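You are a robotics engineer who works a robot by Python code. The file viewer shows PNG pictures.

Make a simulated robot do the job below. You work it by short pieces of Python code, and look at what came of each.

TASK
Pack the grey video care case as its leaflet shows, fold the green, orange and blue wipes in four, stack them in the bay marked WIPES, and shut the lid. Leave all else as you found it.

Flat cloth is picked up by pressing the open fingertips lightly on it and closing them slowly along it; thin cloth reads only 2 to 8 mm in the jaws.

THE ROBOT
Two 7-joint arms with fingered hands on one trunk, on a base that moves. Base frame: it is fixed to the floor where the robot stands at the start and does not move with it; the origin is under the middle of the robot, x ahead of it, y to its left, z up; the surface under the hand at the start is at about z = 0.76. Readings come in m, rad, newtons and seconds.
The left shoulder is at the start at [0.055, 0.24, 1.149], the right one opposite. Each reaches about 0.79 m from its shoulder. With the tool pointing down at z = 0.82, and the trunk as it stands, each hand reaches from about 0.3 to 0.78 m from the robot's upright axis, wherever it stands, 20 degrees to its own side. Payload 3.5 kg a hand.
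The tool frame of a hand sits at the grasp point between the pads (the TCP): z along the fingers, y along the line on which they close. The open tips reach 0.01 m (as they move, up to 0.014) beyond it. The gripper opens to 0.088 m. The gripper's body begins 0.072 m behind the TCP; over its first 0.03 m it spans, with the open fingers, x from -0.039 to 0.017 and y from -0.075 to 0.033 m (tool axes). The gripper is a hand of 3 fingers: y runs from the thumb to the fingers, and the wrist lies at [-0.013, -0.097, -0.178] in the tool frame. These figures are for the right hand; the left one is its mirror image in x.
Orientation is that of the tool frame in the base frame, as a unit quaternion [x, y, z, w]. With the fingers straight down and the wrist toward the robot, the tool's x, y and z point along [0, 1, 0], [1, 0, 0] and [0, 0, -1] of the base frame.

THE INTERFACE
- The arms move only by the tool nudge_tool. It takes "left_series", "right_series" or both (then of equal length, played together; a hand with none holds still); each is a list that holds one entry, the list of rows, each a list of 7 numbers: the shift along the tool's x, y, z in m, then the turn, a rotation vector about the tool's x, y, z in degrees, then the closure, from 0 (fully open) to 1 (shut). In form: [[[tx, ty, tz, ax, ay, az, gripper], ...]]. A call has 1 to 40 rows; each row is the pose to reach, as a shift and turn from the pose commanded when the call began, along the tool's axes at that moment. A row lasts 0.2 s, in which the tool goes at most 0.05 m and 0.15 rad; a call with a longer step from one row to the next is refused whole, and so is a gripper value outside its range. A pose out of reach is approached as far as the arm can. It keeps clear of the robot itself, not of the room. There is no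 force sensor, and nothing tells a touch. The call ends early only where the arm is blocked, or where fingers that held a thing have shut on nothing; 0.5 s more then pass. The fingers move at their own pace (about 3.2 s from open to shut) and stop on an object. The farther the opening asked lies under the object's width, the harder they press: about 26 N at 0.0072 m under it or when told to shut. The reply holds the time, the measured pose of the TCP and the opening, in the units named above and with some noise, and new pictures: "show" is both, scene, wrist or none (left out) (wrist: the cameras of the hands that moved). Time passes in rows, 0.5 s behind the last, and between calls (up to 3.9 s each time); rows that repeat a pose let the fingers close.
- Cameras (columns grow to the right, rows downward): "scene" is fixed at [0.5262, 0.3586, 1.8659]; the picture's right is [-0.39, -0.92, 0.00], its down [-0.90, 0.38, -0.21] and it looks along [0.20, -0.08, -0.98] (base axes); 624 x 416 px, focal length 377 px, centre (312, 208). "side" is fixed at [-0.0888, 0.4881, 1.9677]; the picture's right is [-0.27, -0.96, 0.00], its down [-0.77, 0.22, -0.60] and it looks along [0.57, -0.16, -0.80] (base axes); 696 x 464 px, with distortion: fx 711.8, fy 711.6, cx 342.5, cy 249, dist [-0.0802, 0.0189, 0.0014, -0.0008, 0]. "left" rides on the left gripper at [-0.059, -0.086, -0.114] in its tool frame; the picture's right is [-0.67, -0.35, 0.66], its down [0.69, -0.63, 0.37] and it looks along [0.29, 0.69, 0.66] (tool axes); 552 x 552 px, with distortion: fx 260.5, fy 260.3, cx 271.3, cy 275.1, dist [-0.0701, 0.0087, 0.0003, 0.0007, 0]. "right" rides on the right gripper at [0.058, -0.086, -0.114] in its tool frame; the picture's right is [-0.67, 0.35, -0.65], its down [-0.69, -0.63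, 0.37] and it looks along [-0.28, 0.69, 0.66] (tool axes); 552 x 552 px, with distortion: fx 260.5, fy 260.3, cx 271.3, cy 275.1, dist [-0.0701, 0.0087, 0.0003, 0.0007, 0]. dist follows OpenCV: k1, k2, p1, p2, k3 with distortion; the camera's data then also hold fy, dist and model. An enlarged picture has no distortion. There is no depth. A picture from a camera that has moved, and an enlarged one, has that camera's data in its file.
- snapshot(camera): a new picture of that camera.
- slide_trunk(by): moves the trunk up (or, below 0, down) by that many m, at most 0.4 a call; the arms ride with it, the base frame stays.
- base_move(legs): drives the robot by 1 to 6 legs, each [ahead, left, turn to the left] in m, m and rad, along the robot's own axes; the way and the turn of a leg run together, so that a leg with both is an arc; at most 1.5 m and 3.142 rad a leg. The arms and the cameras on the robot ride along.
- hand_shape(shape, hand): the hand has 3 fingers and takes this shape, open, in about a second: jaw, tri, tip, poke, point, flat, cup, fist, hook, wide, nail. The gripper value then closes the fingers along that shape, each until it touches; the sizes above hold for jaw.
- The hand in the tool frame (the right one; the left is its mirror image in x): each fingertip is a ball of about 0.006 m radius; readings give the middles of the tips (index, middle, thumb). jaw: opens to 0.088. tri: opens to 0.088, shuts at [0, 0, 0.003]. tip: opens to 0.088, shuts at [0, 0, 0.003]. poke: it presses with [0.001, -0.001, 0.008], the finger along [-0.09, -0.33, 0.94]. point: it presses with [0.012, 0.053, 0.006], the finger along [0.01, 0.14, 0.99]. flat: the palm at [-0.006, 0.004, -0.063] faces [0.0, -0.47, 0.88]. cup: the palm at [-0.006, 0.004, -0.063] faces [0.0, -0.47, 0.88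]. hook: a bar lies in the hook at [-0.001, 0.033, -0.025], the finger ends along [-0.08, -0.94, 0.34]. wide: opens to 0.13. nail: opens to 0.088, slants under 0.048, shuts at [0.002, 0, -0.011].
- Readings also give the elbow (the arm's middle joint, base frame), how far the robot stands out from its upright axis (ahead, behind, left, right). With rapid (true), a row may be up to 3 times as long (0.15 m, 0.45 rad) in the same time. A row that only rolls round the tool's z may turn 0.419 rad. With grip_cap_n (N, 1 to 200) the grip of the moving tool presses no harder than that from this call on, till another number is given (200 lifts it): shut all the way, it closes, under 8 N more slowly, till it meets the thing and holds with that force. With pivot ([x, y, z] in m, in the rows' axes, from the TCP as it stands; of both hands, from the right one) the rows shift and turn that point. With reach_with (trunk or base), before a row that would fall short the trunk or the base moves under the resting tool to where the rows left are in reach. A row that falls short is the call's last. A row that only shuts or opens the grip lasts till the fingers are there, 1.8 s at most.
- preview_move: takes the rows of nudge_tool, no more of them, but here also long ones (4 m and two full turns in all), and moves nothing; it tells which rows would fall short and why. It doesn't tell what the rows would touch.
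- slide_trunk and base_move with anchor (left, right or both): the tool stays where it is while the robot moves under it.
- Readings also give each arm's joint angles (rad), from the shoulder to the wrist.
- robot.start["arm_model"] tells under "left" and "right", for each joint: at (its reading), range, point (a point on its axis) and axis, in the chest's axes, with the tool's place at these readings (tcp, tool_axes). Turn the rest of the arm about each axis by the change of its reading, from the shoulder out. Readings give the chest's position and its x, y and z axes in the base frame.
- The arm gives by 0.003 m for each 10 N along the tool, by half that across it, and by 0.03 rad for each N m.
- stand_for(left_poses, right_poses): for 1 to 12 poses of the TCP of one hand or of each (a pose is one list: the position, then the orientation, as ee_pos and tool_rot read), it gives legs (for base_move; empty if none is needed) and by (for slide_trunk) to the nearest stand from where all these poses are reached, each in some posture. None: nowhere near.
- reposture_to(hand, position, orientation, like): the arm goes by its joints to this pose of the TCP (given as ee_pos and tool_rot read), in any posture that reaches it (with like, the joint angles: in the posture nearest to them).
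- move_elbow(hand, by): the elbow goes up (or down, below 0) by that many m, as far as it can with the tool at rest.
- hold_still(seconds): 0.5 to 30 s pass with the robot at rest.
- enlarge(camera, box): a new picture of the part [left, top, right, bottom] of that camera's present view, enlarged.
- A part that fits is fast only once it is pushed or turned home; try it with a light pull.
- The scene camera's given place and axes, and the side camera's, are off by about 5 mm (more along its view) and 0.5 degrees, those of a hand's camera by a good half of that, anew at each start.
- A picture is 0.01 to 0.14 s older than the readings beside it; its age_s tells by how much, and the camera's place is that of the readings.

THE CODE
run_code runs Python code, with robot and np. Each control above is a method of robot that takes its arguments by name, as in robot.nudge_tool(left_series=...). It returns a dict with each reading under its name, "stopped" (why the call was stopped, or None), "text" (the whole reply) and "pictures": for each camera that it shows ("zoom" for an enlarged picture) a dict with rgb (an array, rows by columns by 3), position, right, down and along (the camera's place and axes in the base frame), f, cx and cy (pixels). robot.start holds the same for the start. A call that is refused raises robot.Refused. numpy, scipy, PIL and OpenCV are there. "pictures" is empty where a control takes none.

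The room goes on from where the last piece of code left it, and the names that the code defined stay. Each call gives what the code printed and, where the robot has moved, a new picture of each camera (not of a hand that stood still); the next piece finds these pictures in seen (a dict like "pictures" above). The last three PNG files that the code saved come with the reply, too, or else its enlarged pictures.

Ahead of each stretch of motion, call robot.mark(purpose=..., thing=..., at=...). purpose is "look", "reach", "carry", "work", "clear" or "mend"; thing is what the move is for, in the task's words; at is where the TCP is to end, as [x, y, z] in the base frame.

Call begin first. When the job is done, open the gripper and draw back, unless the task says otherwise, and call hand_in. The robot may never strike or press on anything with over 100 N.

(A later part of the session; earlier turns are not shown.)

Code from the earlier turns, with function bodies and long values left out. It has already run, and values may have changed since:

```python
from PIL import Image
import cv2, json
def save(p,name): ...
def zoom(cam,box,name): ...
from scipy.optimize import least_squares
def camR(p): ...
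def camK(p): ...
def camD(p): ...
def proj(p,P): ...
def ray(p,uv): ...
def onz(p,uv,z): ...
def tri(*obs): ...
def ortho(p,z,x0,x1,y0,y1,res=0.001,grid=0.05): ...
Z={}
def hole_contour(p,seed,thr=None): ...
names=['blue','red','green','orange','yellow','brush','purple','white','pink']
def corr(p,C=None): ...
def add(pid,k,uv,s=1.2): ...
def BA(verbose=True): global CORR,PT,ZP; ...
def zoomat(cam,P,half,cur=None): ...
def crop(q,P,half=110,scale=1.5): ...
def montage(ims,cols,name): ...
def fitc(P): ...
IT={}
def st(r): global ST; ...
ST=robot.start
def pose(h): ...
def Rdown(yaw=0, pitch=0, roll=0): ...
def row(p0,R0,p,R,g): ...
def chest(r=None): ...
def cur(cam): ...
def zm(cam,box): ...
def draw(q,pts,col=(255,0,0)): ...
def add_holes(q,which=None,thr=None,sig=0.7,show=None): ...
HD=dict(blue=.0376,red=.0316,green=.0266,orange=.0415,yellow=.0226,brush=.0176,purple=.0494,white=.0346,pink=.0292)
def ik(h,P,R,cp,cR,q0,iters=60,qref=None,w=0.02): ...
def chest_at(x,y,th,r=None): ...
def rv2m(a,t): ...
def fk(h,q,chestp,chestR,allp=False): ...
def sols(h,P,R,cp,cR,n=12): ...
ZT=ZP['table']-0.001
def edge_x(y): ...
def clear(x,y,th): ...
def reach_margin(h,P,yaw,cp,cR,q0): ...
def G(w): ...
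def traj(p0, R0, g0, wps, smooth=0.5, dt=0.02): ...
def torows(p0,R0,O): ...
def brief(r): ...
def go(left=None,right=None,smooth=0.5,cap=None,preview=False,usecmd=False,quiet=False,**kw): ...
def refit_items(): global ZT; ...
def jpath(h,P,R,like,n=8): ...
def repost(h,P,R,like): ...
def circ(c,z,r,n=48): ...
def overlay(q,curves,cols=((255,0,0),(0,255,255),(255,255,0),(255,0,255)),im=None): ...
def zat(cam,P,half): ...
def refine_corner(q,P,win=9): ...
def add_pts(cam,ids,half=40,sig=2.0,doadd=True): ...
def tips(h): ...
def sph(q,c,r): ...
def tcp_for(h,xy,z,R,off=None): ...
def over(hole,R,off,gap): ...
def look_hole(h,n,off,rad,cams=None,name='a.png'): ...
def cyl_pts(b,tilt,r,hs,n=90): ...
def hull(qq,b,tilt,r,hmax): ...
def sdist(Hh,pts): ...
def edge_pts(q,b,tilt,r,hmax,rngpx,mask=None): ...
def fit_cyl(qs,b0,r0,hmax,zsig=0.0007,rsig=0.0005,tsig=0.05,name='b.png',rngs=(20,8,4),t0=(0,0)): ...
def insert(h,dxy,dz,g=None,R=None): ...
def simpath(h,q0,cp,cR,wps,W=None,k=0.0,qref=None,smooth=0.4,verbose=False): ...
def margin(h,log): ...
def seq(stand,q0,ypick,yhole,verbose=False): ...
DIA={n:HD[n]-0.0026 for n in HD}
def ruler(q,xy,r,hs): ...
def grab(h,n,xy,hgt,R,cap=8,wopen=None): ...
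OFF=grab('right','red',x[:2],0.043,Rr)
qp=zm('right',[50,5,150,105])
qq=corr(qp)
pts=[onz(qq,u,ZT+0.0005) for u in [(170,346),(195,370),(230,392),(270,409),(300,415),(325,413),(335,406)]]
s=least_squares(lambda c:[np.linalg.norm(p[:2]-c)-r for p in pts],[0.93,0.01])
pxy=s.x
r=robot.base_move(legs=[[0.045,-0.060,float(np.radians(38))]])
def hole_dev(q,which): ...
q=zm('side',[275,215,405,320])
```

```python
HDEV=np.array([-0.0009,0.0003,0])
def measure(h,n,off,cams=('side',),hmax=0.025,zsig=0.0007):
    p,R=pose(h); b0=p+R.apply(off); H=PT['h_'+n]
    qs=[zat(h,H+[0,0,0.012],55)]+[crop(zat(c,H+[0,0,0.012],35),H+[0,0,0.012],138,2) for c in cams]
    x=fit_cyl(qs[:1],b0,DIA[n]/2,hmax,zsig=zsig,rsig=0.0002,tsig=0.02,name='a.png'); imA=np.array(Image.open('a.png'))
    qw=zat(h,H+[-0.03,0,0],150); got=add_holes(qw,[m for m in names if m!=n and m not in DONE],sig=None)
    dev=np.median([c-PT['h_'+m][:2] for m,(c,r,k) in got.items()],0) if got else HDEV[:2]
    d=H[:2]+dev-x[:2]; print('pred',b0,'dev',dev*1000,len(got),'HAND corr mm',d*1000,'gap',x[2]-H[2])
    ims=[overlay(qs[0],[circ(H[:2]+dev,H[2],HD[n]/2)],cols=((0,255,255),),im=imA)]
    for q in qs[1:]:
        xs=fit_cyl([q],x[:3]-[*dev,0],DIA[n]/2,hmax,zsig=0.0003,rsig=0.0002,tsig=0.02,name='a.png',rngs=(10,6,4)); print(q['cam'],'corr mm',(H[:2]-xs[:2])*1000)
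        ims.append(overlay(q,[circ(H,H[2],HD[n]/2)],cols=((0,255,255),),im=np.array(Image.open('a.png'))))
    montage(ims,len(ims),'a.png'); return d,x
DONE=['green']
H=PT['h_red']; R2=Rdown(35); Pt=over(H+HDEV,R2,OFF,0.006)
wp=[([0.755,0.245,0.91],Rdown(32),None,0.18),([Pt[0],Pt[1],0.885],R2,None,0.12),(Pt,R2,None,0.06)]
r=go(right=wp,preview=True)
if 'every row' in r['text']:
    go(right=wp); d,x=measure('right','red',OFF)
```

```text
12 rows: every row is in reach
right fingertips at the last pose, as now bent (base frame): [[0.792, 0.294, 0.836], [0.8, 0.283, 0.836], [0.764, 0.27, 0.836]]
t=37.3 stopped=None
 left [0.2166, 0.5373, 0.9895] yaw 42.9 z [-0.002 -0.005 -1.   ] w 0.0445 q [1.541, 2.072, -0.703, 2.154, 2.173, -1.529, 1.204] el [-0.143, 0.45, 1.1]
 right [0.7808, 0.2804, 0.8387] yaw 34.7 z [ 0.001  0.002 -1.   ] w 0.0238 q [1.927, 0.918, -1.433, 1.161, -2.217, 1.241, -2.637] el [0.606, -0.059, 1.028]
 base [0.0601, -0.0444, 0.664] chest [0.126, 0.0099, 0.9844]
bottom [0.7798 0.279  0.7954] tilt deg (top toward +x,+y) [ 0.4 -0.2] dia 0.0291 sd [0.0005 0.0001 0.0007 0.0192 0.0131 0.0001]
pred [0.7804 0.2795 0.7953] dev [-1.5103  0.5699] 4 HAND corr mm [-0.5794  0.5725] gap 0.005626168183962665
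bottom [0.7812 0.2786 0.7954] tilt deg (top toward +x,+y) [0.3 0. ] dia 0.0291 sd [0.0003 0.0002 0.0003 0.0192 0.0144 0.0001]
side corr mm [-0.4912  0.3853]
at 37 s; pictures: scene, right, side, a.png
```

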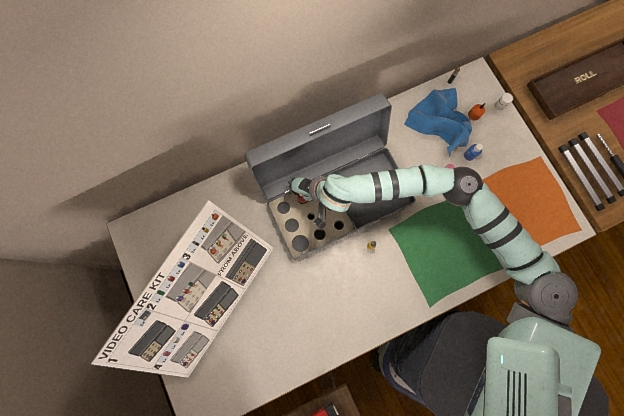

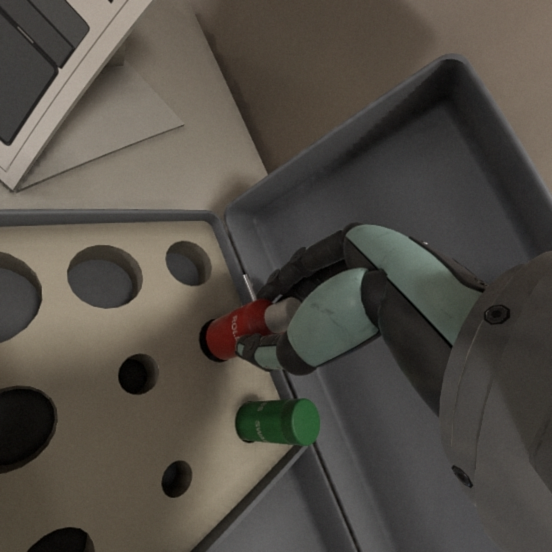

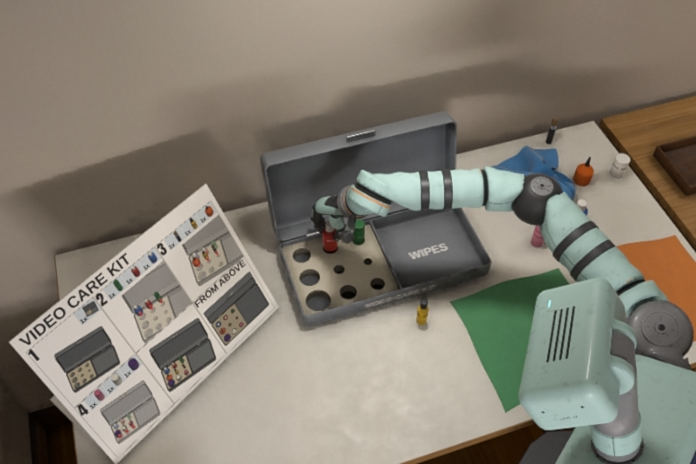

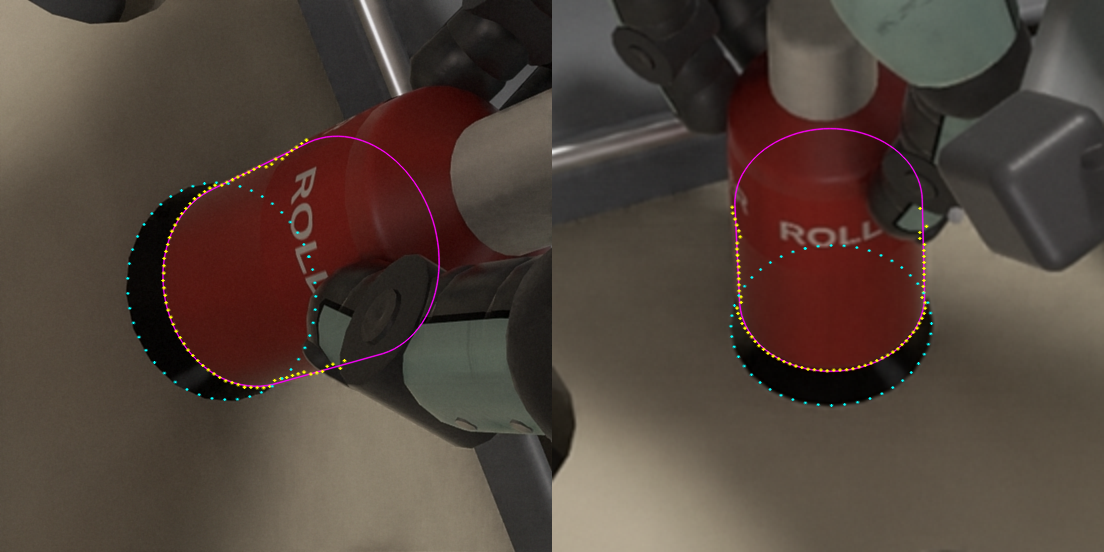

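```python
def seated(h,n):
    H=PT['h_'+n]; qa=zat(h,H+[0,0,0.012],60); qb=crop(zat('side',H+[0,0,0.012],35),H+[0,0,0.012],138,2)
    montage([overlay(q,[circ(H,H[2],HD[n]/2)]) for q in (qa,qb)],2,'a.png'); print(ST[h+'_fingertips'])
insert('right',[-0.0005,0.0005],x[2]-0.7677); seated('right','red')
```

```text
t=39.0 stopped=None
 left [0.2166, 0.5373, 0.9896] yaw 42.9 z [-0.002 -0.005 -1.   ] w 0.0445 q [1.541, 2.072, -0.703, 2.154, 2.173, -1.529, 1.204] el [-0.143, 0.45, 1.1]
 right [0.78, 0.2808, 0.8112] yaw 35.2 z [ 0.001  0.002 -1.   ] w 0.0238 q [1.88, 0.908, -1.436, 1.168, -2.236, 1.192, -2.599] el [0.607, -0.059, 1.014]
 base [0.0601, -0.0444, 0.664] chest [0.1259, 0.0099, 0.9844]
[[0.0047, 0.017, 0.0028], [-0.0087, 0.0172, 0.0033], [0.0002, -0.0194, 0.0022]]
at 39 s; pictures: scene, right, side, a.png
```

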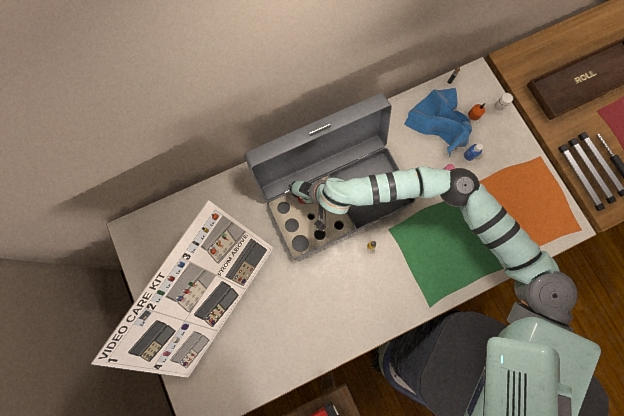

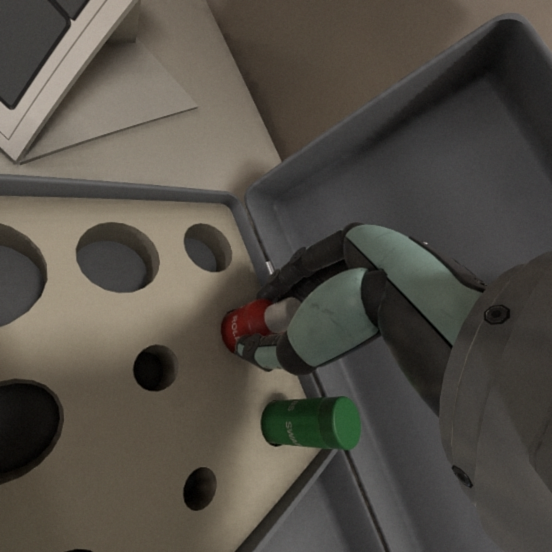

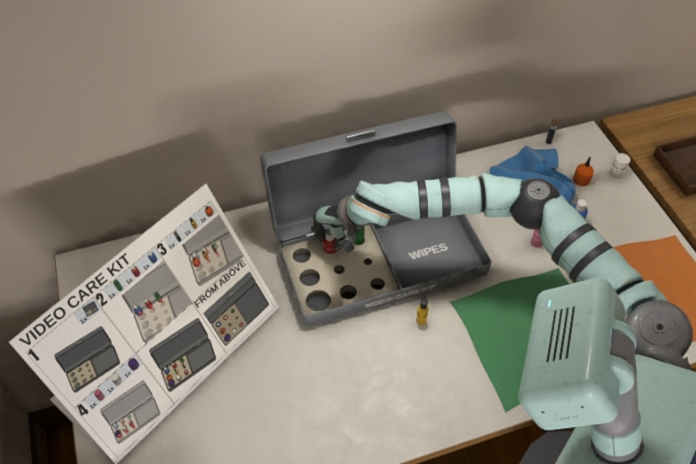

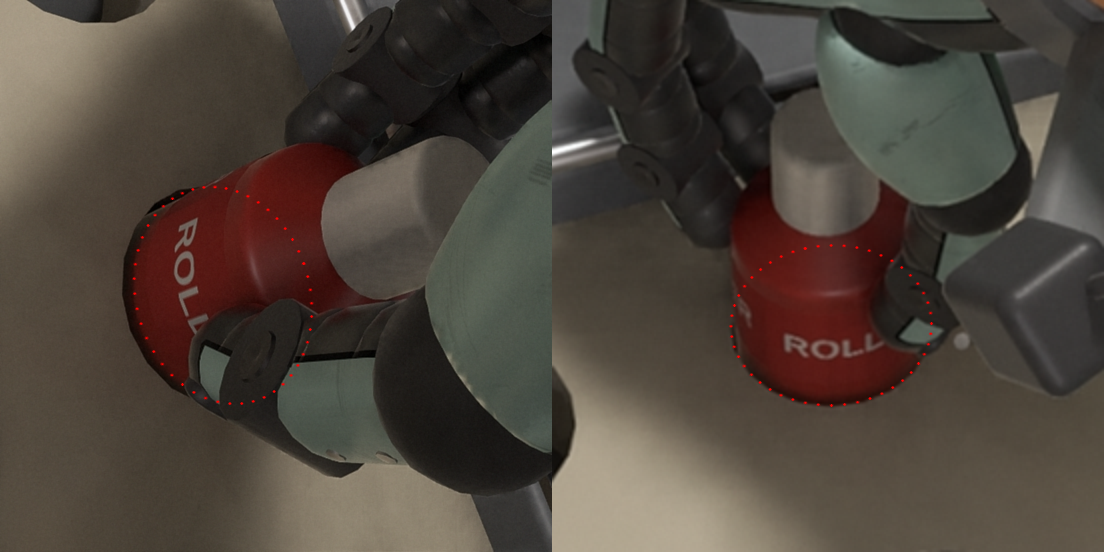

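```python
def release(h,n,extra=0.009,up=0.06,thing=None):
    p,R=pose(h); robot.mark(purpose='clear',thing=thing or n,at=[float(p[0]),float(p[1]),float(p[2]+up)])
    g_=G(DIA[n]+extra)
    go(**{h:[(None,None,g_,('t',0.02)),(None,None,g_,('t',0.8)),(p+[0,0,up],None,g_,0.1)]},smooth=0.2,quiet=True)
def check(h,wp):
    cp,cR=chest(); q,w,log=simpath(h,ST[h+'_joint angles'],cp,cR,[(a,b,0,0.2) for a,b,_,_ in wp]); el=np.array([l[1] for l in log])
    print('sim',q.round(2),'err',round(w,4),margin(h,log),'elbow zmin',el[:,2].min().round(3)); return q
def pregrasp(h,n,R,via,hgt,z=0.865,w=None,thing=None,v=0.24):
    xy=IT[n]['xy']; P=tcp_for(h,xy,ZT+hgt,R,[-0.001,-0.001,0]); g_=G(w or DIA[n]+0.026)
    wp=[(a,b,g_,v) for a,b in via]+[([P[0],P[1],z+0.025],R,g_,v),([P[0],P[1],z],R,g_,0.1)]
    check(h,wp+[(P,R,None,0.1)]); r=go(**{h:wp+[(P,R,None,0.1)]},preview=True)
    if 'every row' not in r['text']: return None
    robot.mark(purpose='reach',thing=thing or n,at=[float(v) for v in P]); go(**{h:wp})
    qz=zat(h,[*xy,0.79],60); x=fit_cyl([qz],np.array([*xy,ZT]),DIA[n]/2,0.03,zsig=0.0003,tsig=0.002,rsig=0.0003,name='a.png'); print(xy); return x
release('right','red',thing='red roller bottle'); DONE.append('red')
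Rb=Rdown(-28)
x=pregrasp('right','blue',Rb,[([0.745,0.2,0.895],Rdown(28)),([0.71,-0.02,0.90],Rdown(0))],0.047,z=0.87,thing='blue head fluid bottle')
```

```text
sim [ 2.01  2.37 -1.89  2.2  -2.57  1.49 -2.03] err 0.0 (0.17, 2) elbow zmin 1.048
19 rows: every row is in reach
right fingertips at the last pose, as now bent (base frame): [[0.739, -0.26, 0.806], [0.731, -0.272, 0.806], [0.692, -0.241, 0.807]]
t=46.4 stopped=None
 left [0.2171, 0.5365, 0.9898] yaw 42.9 z [-0.003 -0.003 -1.   ] w 0.0445 q [1.539, 2.065, -0.705, 2.15, 2.169, -1.532, 1.206] el [-0.142, 0.4511, 1.099]
 right [0.7149, -0.2532, 0.8699] yaw -28.4 z [-0.001  0.002 -1.   ] w 0.062 q [1.986, 2.4, -1.653, 2.183, -2.475, 1.66, -2.218] el [0.411, -0.416, 1.06]
 base [0.0601, -0.0444, 0.664] chest [0.1252, 0.008, 0.9848]
bottom [ 0.7139 -0.2524  0.763 ] tilt deg (top toward +x,+y) [-0. -0.] dia 0.0347 sd [0.0002 0.0003 0.0003 0.002  0.002  0.0002]
[ 0.7144 -0.2534]
at 46 s; pictures: scene, right, side, a.png
```

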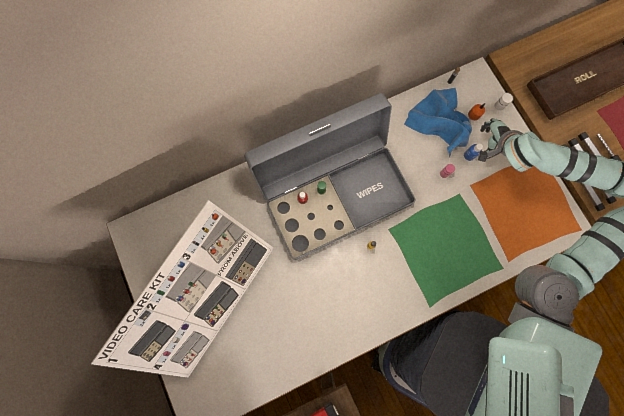

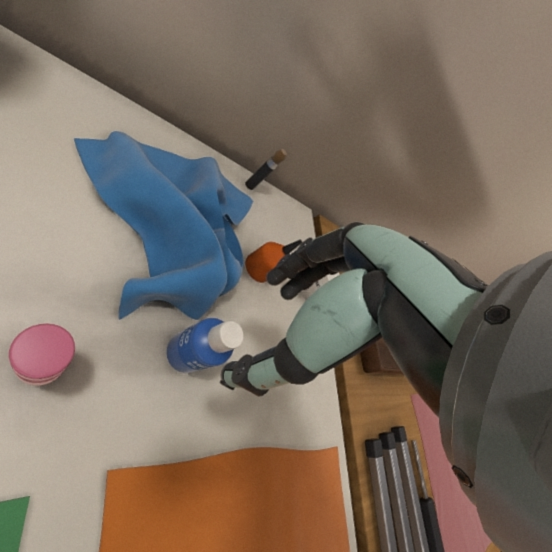

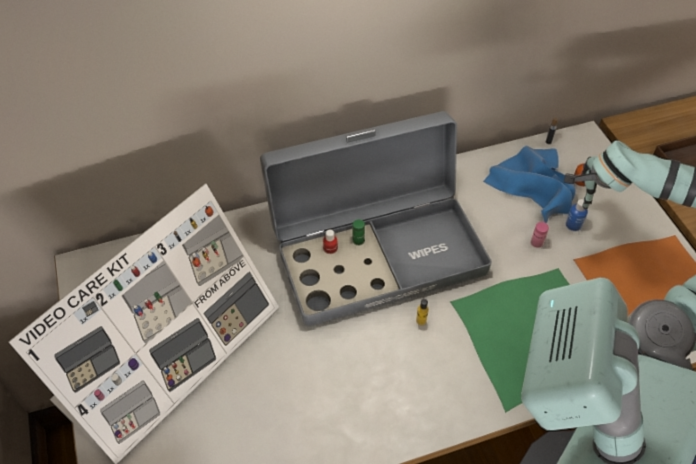

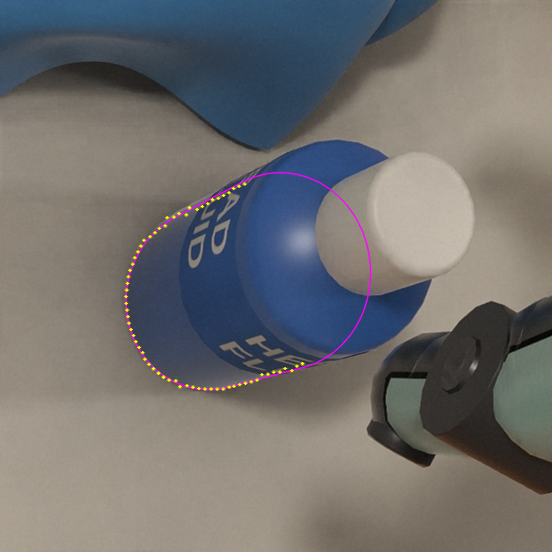

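```python
p,R=pose('right'); HM=dict(p=p,R=R,tips=ST['right_fingertips'],scene=zat('scene',p+[0,0,0.06],45),side=zat('side',p+[-0.03,0,0.06],55),right=zm('right',[200,200,480,480]))
montage([HM['scene']['rgb'],HM['side']['rgb']],2,'b.png')
save(zm('right',[150,250,270,370]),'c.png')
OFF=grab('right','blue',x[:2],0.047,Rb)
```

```text
t=50.2 stopped=None
 left [0.2172, 0.5365, 0.9899] yaw 42.9 z [-0.003 -0.003 -1.   ] w 0.0445 q [1.539, 2.065, -0.703, 2.15, 2.171, -1.532, 1.206] el [-0.142, 0.4511, 1.099]
 right [0.7162, -0.2523, 0.8102] yaw -27.9 z [-0.002 -0.001 -1.   ] w 0.0281 q [1.977, 2.367, -1.857, 2.203, -2.552, 1.48, -2.023] el [0.42, -0.413, 1.056]
 base [0.0601, -0.0444, 0.664] chest [0.1254, 0.0081, 0.9844]
[[0.0052, 0.0179, 0.0028], [-0.0096, 0.0198, 0.0036], [-0.0003, -0.0227, 0.004]]
bottom [ 0.714 -0.253  0.763] tilt deg (top toward +x,+y) [-0. -0.] dia 0.0345 sd [0.0002 0.0003 0.0003 0.0088 0.0094 0.0001]
off [-0.0015 -0.0015  0.0472]
at 50 s; pictures: scene, right, side, b.png, c.png, a.png
```

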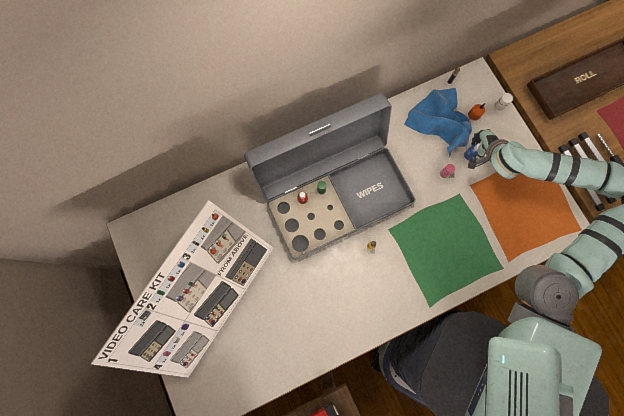

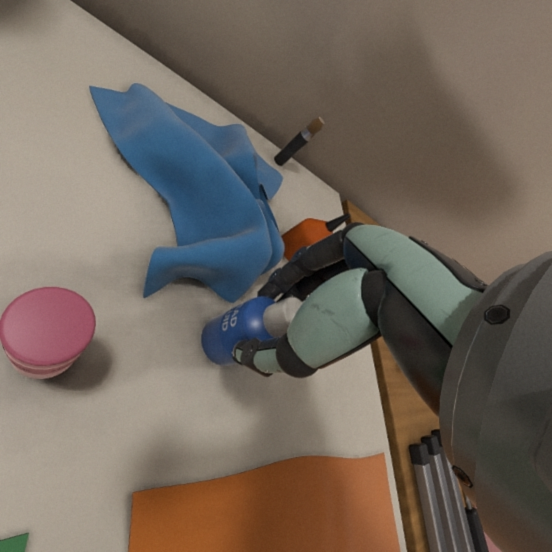

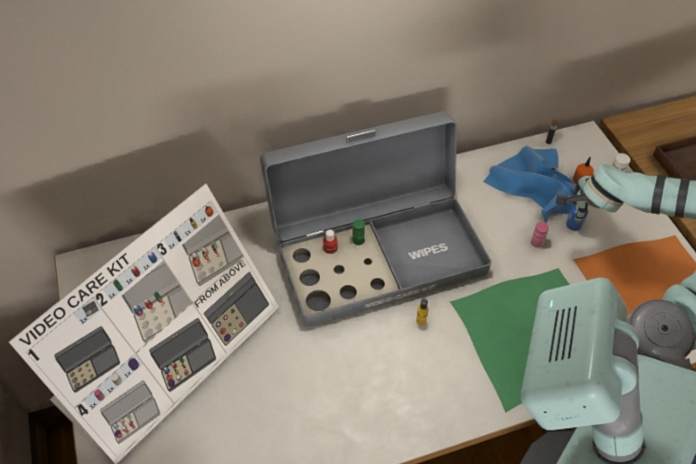

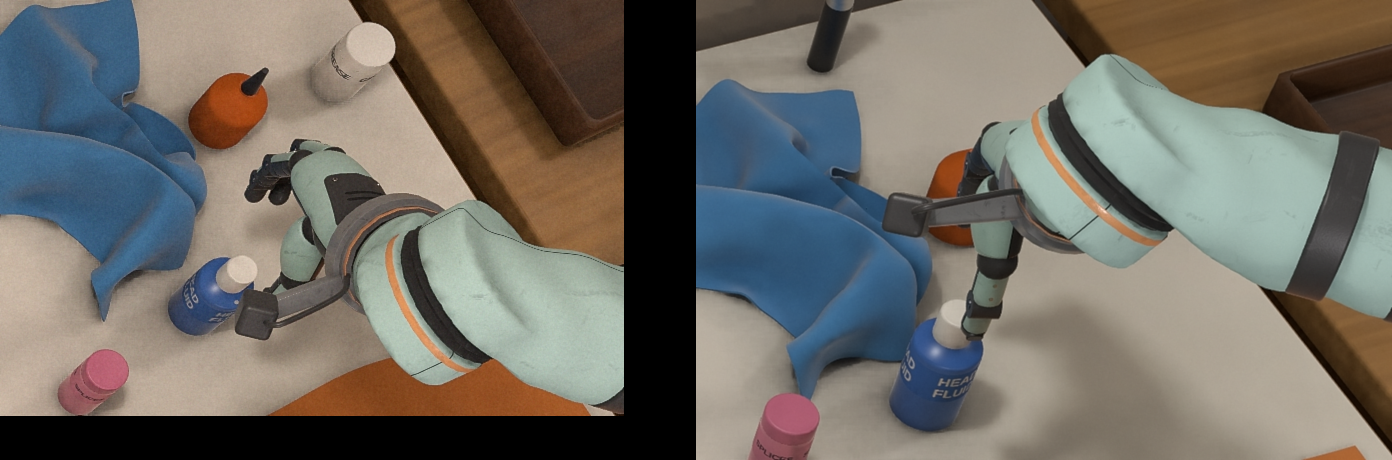

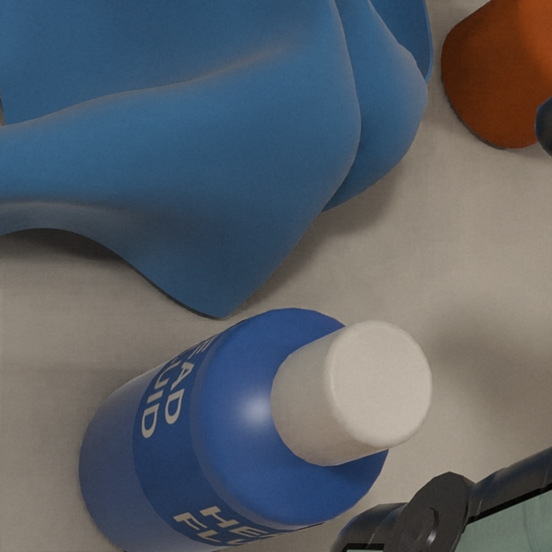

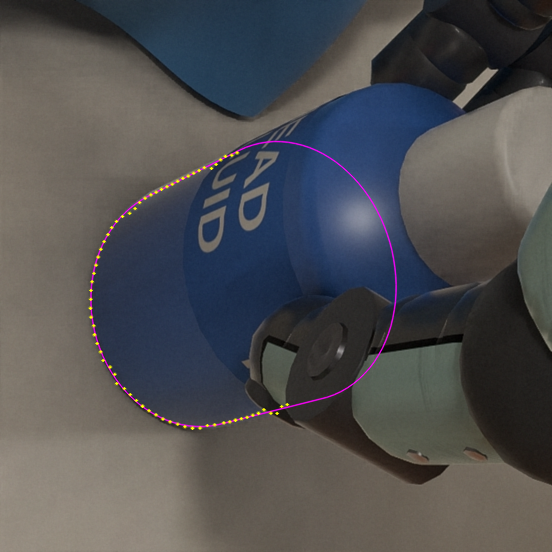

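```python
HDEV=np.array([-0.0012,0.0005,0])
def carry(h,n,off,R2,via,thing=None,lift=0.87,zin=0.885,v=0.22,gap=0.006):
    p,R=pose(h); H=PT['h_'+n]; Pt=over(H+HDEV,R2,off,gap)
    wp=[([p[0],p[1],lift],None,None,0.12)]+[(a,b,None,v) for a,b in via]+[([Pt[0],Pt[1],zin],R2,None,0.15),(Pt,R2,None,0.06)]
    check(h,wp); r=go(**{h:wp+[(Pt-[0,0,0.03],R2,None,0.1)]},preview=True)
    if 'every row' not in r['text']: return False
    robot.mark(purpose='carry',thing=thing or n,at=[float(Pt[0]),float(Pt[1]),float(Pt[2]-0.028)]); go(**{h:wp}); return True
if carry('right','blue',OFF,Rdown(35),[([0.705,-0.19,0.91],Rdown(-20)),([0.71,0.05,0.915],Rdown(12)),([0.755,0.30,0.91],Rdown(33))],thing='blue head fluid bottle',zin=0.89):
    d,x=measure('right','blue',OFF)
```

```text
sim [ 1.95  0.62 -1.37  0.72 -2.2   1.25 -2.81] err 0.0 (0.17, 7) elbow zmin 1.012
26 rows: every row is in reach
right fingertips at the last pose, as now bent (base frame): [[0.787, 0.358, 0.81], [0.797, 0.347, 0.81], [0.757, 0.33, 0.81]]
t=56.0 stopped=None
 left [0.2166, 0.5374, 0.9895] yaw 42.9 z [-0.002 -0.005 -1.   ] w 0.0445 q [1.539, 2.072, -0.707, 2.155, 2.169, -1.525, 1.204] el [-0.144, 0.45, 1.101]
 right [0.7755, 0.3436, 0.843] yaw 34.8 z [ 0.003 -0.004 -1.   ] w 0.0277 q [1.96, 0.651, -1.396, 0.791, -2.201, 1.253, -2.766] el [0.575, 0.016, 1.019]
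 base [0.0601, -0.0444, 0.664] chest [0.1256, 0.0099, 0.9854]
bottom [0.7748 0.3418 0.7958] tilt deg (top toward +x,+y) [ 0.4 -0.7] dia 0.035 sd [0.0005 0.0001 0.0007 0.0189 0.0121 0.0001]
pred [0.7752 0.3413 0.7958] dev [-1.5584  0.9885] 2 HAND corr mm [ 1.5798 -0.0219] gap 0.006030436299391595
bottom [0.7762 0.3411 0.7958] tilt deg (top toward +x,+y) [ 0.1 -0.4] dia 0.0349 sd [0.0004 0.0002 0.0003 0.0191 0.0133 0.0001]
side corr mm [ 1.7367 -0.2799]
at 56 s; pictures: scene, right, side, a.png
```

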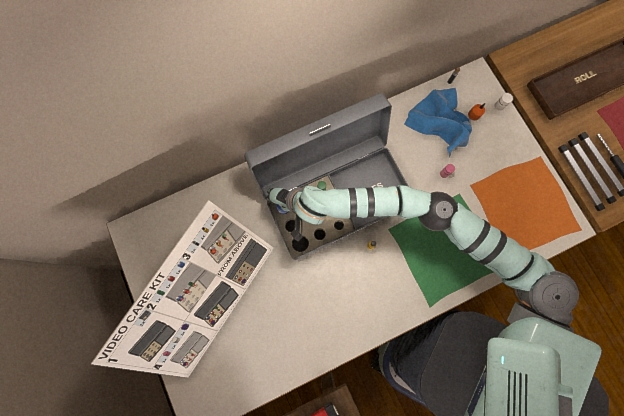

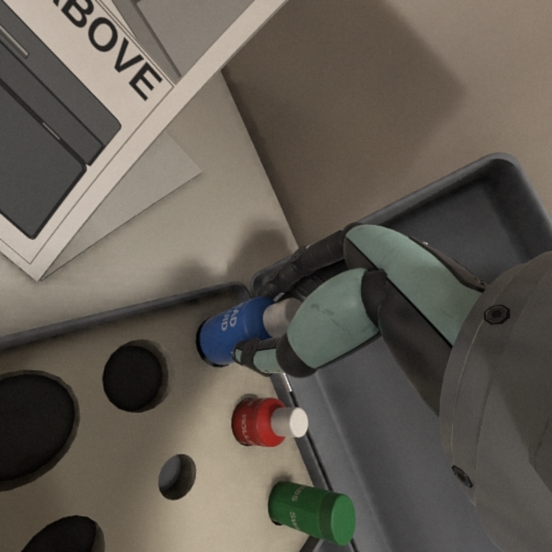

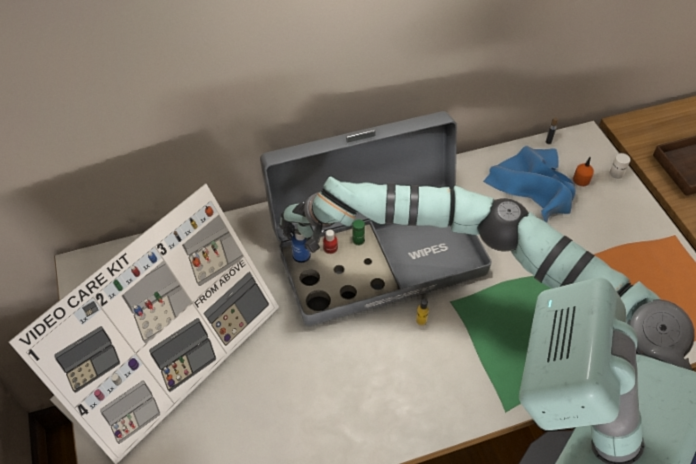

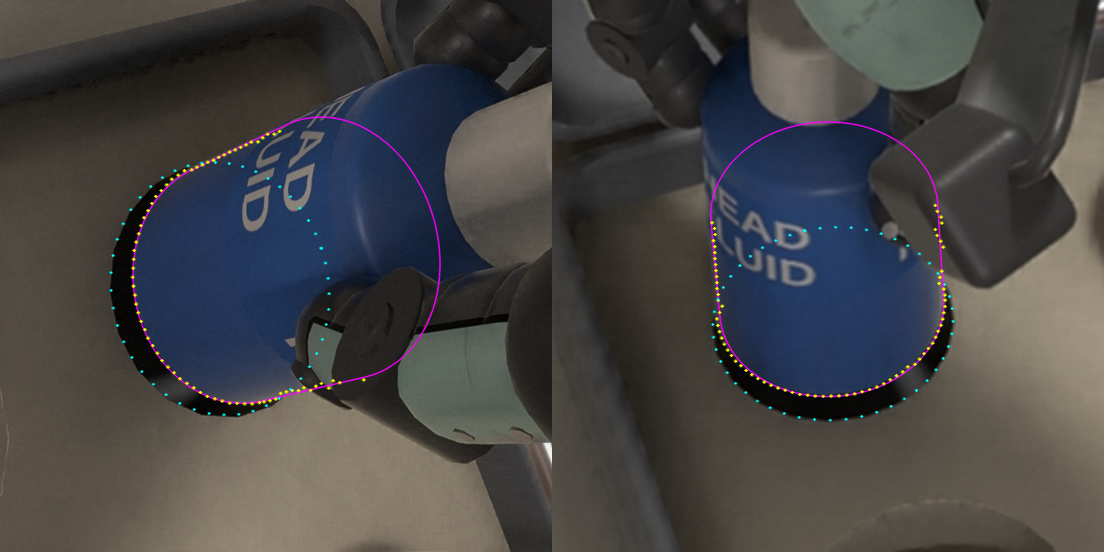

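```python
insert('right',[0.0016,-0.0001],x[2]-0.7677); seated('right','blue')
```

```text
t=57.7 stopped=None
 left [0.2163, 0.5375, 0.9895] yaw 42.9 z [-0.002 -0.005 -1.   ] w 0.0445 q [1.539, 2.072, -0.707, 2.155, 2.169, -1.525, 1.204] el [-0.144, 0.45, 1.101]
 right [0.7766, 0.3432, 0.815] yaw 34.9 z [ 0.003 -0.004 -1.   ] w 0.0277 q [1.913, 0.641, -1.4, 0.794, -2.213, 1.203, -2.73] el [0.577, 0.015, 1.004]
 base [0.0601, -0.0444, 0.664] chest [0.1254, 0.0099, 0.9855]
[[0.0052, 0.0179, 0.0028], [-0.0096, 0.0198, 0.0036], [-0.0003, -0.0227, 0.004]]
at 58 s; pictures: scene, right, side, a.png
```

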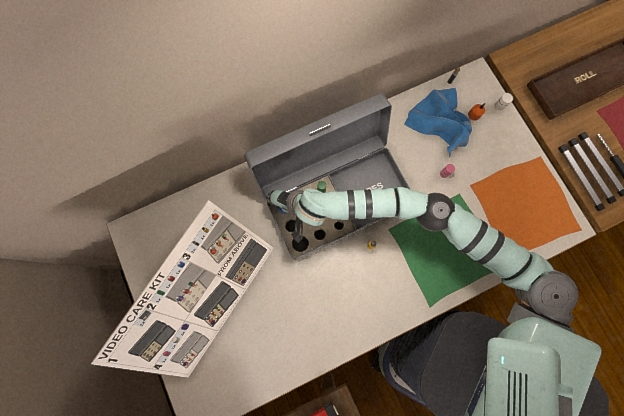

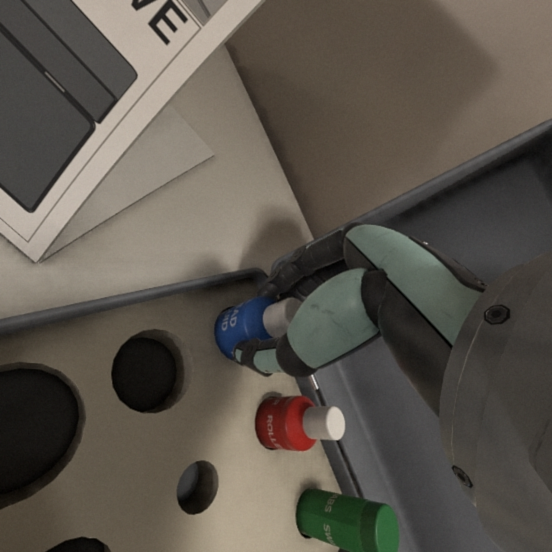

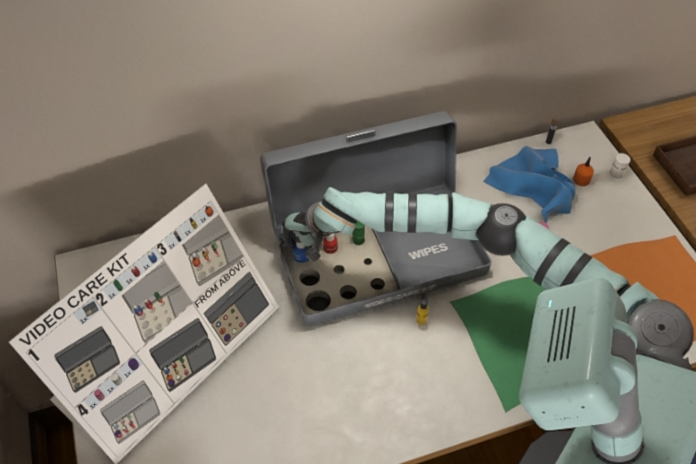

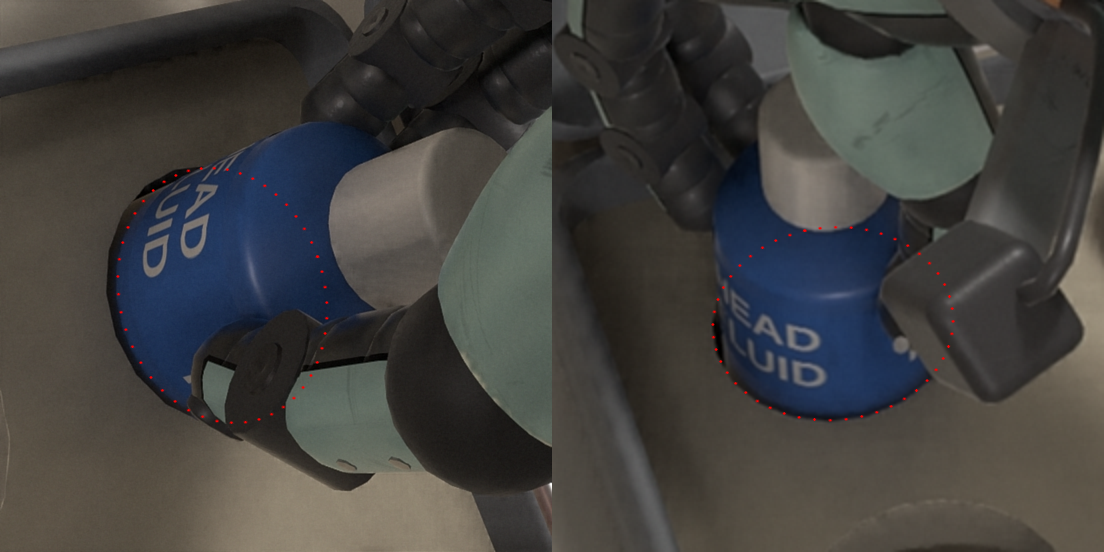

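```python
def enh(im,lo=1,hi=99):
    a,b=np.percentile(im,[lo,hi]); return np.clip((im-a)/(b-a)*255,0,255).astype(np.uint8)
W1=zm('right',[430,10,552,130]); W2=zm('side',[150,100,260,180]); W3=zm('scene',[120,140,230,215]); W4=zm('scene',[0,230,160,340]); W5=zm('side',[400,60,700,180]); W6=zm('scene',[380,20,560,110])
montage([enh(q['rgb']) for q in (W1,W2,W3,W4)],2,'a.png'); montage([enh(q['rgb']) for q in (W5,W6)],2,'b.png')
```

```text
Traceback (most recent call last):
  File "code53", line 4, in <module>
    W1=zm('right',[430,10,552,130]); W2=zm('side',[150,100,260,180]); W3=zm('scene',[120,140,230,215]); W4=zm('scene',[0,230,160,340]); W5=zm('side',[400,60,700,180]); W6=zm('scene',[380,20,560,110])
                                                                                                                                           ~~^^^^^^^^^^^^^^^^^^^^^^^^^
  File "code19", line 5, in zm
    q=robot.enlarge(camera=cam,box=[float(b) for b in box])['pictures']['zoom']; q['cam']=cam; return q
      ~~~~~~~~~~~~~^^^^^^^^^^^^^^^^^^^^^^^^^^^^^^^^^^^^^^^^
Refused: 700.0 is not a number from 0 to 696
at 58 s; pictures: 222_zoom.png, 223_zoom.png, 224_zoom.png
```

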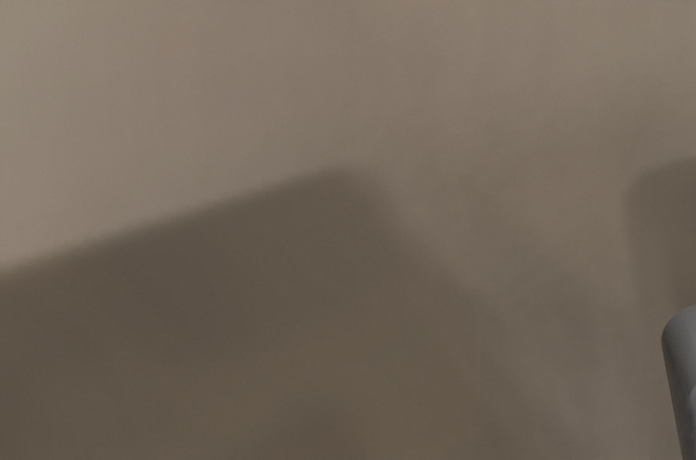

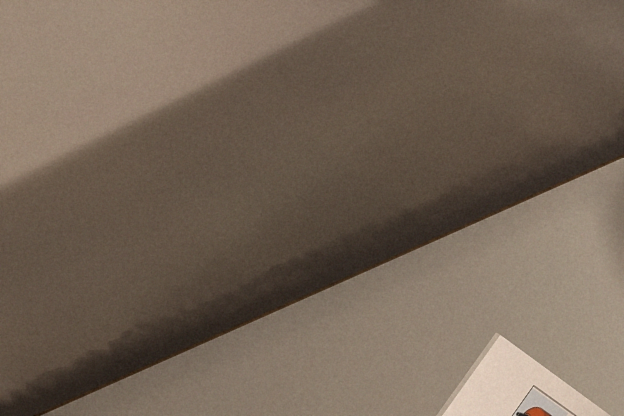

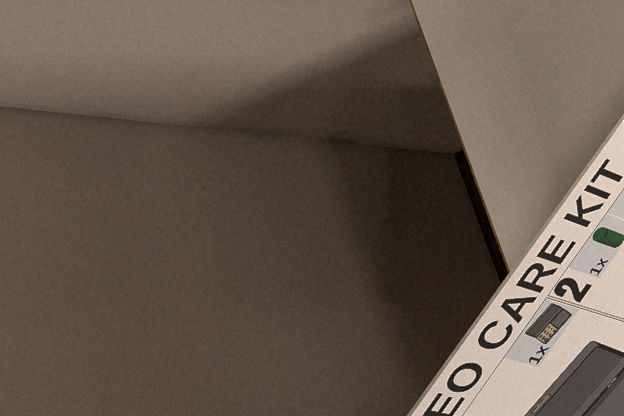

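```python
print([onz(corr(W4),(456,153),z) for z in (0,0.06,0.1)])
print(tri((corr(W2),(352,166)),(corr(cur('right')),(499,65))))
W5=zm('side',[400,60,696,180]); W6=zm('scene',[380,20,560,110]); W7=zm('left',[0,0,300,300])
montage([enh(q['rgb']) for q in (W5,W6,W1,W7)],2,'b.png')
```

```text
[array([0.9793, 1.181 , 0.    ]), array([0.9648, 1.1546, 0.06  ]), array([0.9551, 1.137 , 0.1   ])]
(array([0.9795, 0.4765, 0.9962]), [0.0015, 0.0015])
at 58 s; pictures: b.png
```

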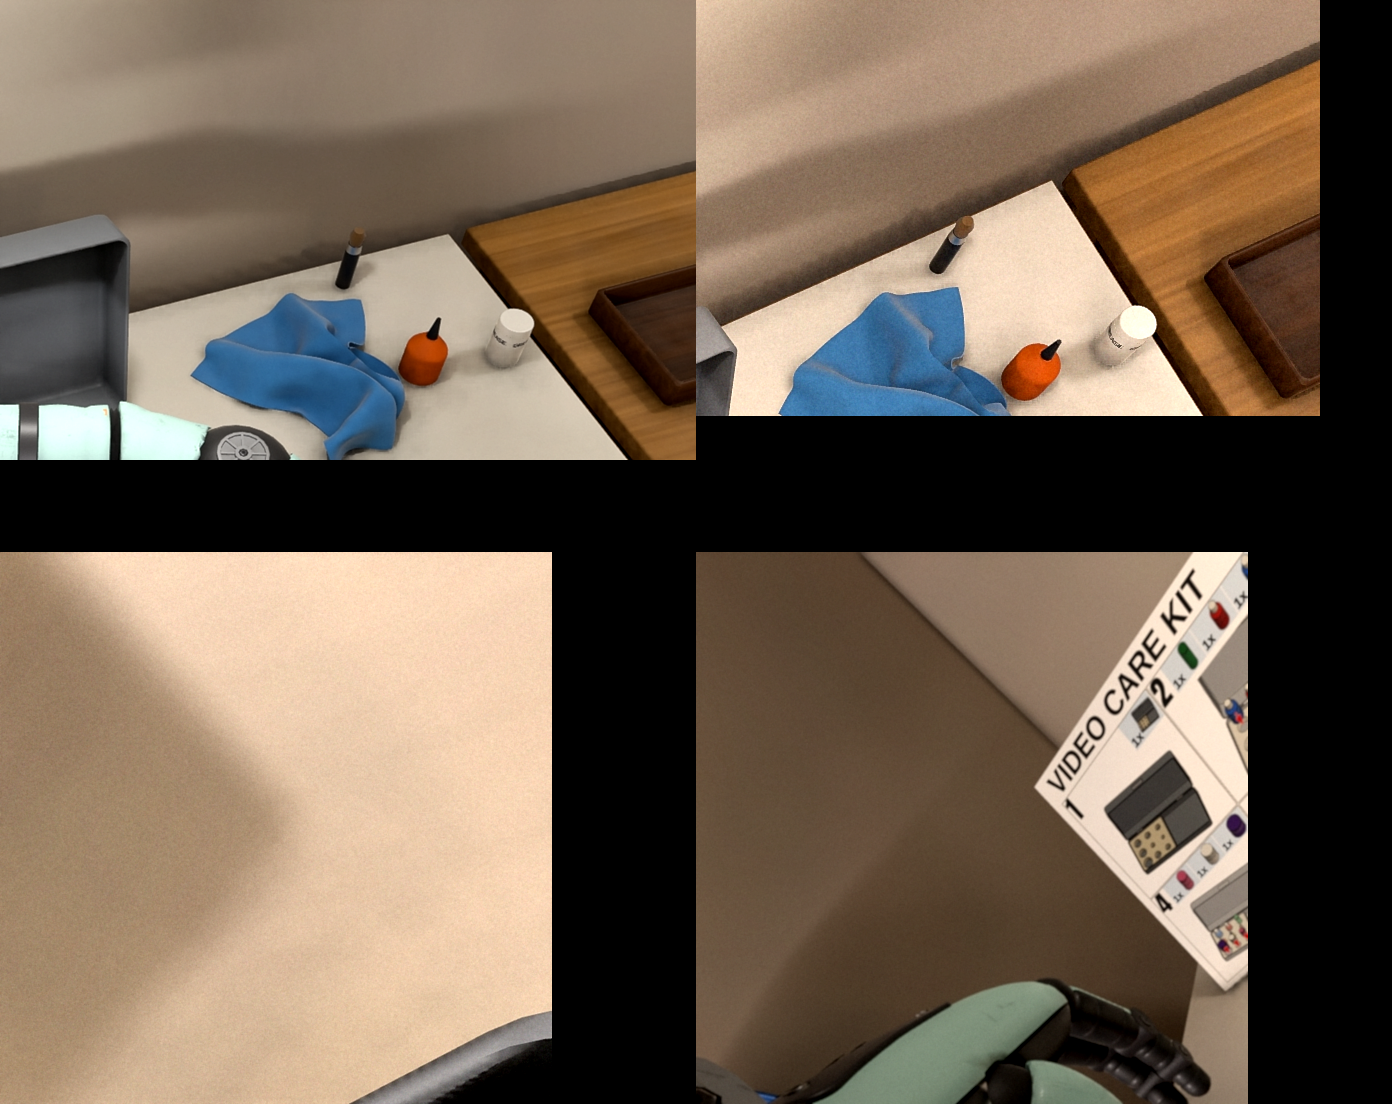

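```python
def toolplane(q,p,R,x0,res=0.0003,yr=(-0.09,0.08),zr=(-0.14,0.02)):
    ys=np.arange(*yr,res); zs=np.arange(*zr,res); Zz,Y=np.meshgrid(zs,ys,indexing='ij')
    P=p+R.apply(np.stack([np.full_like(Y,x0),Y,Zz],-1).reshape(-1,3)); uv=proj(corr(q),P).reshape(*Y.shape,2).astype(np.float32)
    im=cv2.remap(np.ascontiguousarray(q['rgb']),uv[...,0],uv[...,1],cv2.INTER_CUBIC); im=np.clip((im/255.)**0.7*280,0,255).astype(np.uint8)
    for y in np.arange(-0.08,0.081,0.02):
        c=int((y-yr[0])/res); cv2.line(im,(c,0),(c,im.shape[0]),(255,255,0),1); cv2.putText(im,'%d'%round(y*1000),(c+2,12),0,0.4,(255,0,0),1)
    for z in np.arange(-0.12,0.021,0.02):
        r=int((z-zr[0])/res); cv2.line(im,(0,r),(im.shape[1],r),(255,255,0),1); cv2.putText(im,'%d'%round(z*1000),(2,r-2),0,0.4,(255,0,0),1)
    return im
p,R=pose('right')
montage([toolplane(HM['right'],HM['p'],HM['R'],0.005),toolplane(zm('right',[200,180,552,532]),p,R,0.005)],2,'a.png')
```

```text
at 58 s; pictures: a.png
```

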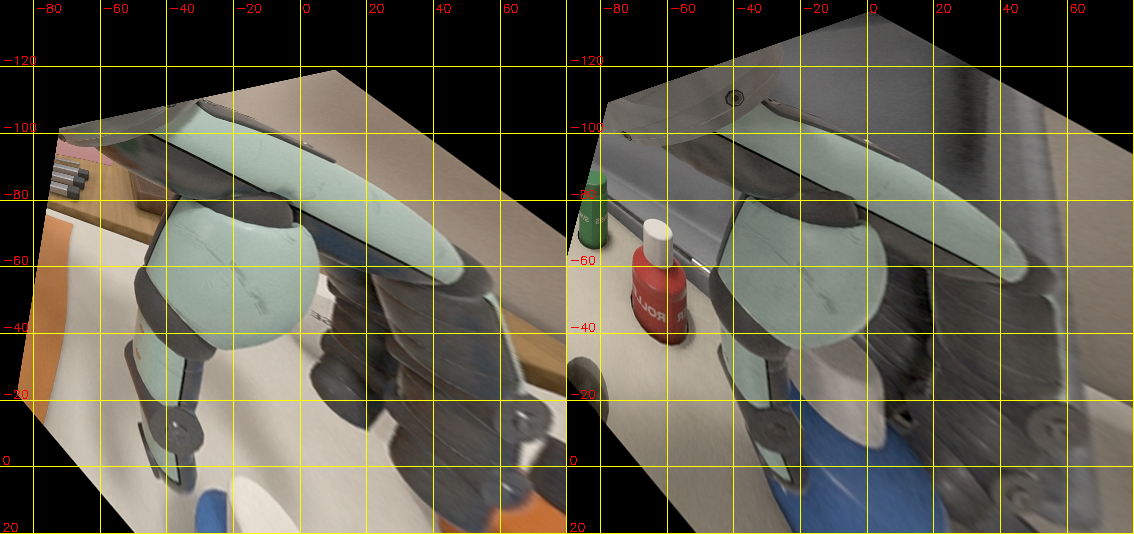

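```python
release('right','blue',extra=0.007,up=0.055,thing='blue head fluid bottle'); DONE.append('blue')
Rb=Rdown(-40)
x=pregrasp('right','brush',Rb,[([0.74,0.25,0.895],Rdown(28)),([0.73,0.0,0.90],Rdown(0)),([0.80,-0.2,0.895],Rdown(-25))],0.047,z=0.86,w=0.030,thing='brush')
```

```text
sim [ 1.62  1.54 -1.67  0.63 -1.9   1.16 -2.49] err 0.0 (0.24, 7) elbow zmin 1.018
23 rows: every row is in reach
right fingertips at the last pose, as now bent (base frame): [[0.991, -0.324, 0.803], [0.982, -0.335, 0.803], [0.945, -0.293, 0.804]]
t=65.9 stopped=None
 left [0.2174, 0.5363, 0.99] yaw 42.9 z [-0.003 -0.003 -1.   ] w 0.0445 q [1.543, 2.07, -0.702, 2.152, 2.175, -1.534, 1.206] el [-0.142, 0.451, 1.099]
 right [0.9666, -0.3108, 0.8573] yaw -39.7 z [ 0.001  0.003 -1.   ] w 0.03 q [1.742, 1.553, -1.648, 0.579, -1.99, 1.281, -2.623] el [0.593, -0.252, 1.034]
 base [0.0601, -0.0444, 0.664] chest [0.1265, 0.0086, 0.9838]
bottom [ 0.9637 -0.3121  0.763 ] tilt deg (top toward +x,+y) [0. 0.] dia 0.0147 sd [0.0001 0.0002 0.0003 0.002  0.002  0.0001]
[ 0.962  -0.3119]
at 66 s; pictures: scene, right, side, a.png
```

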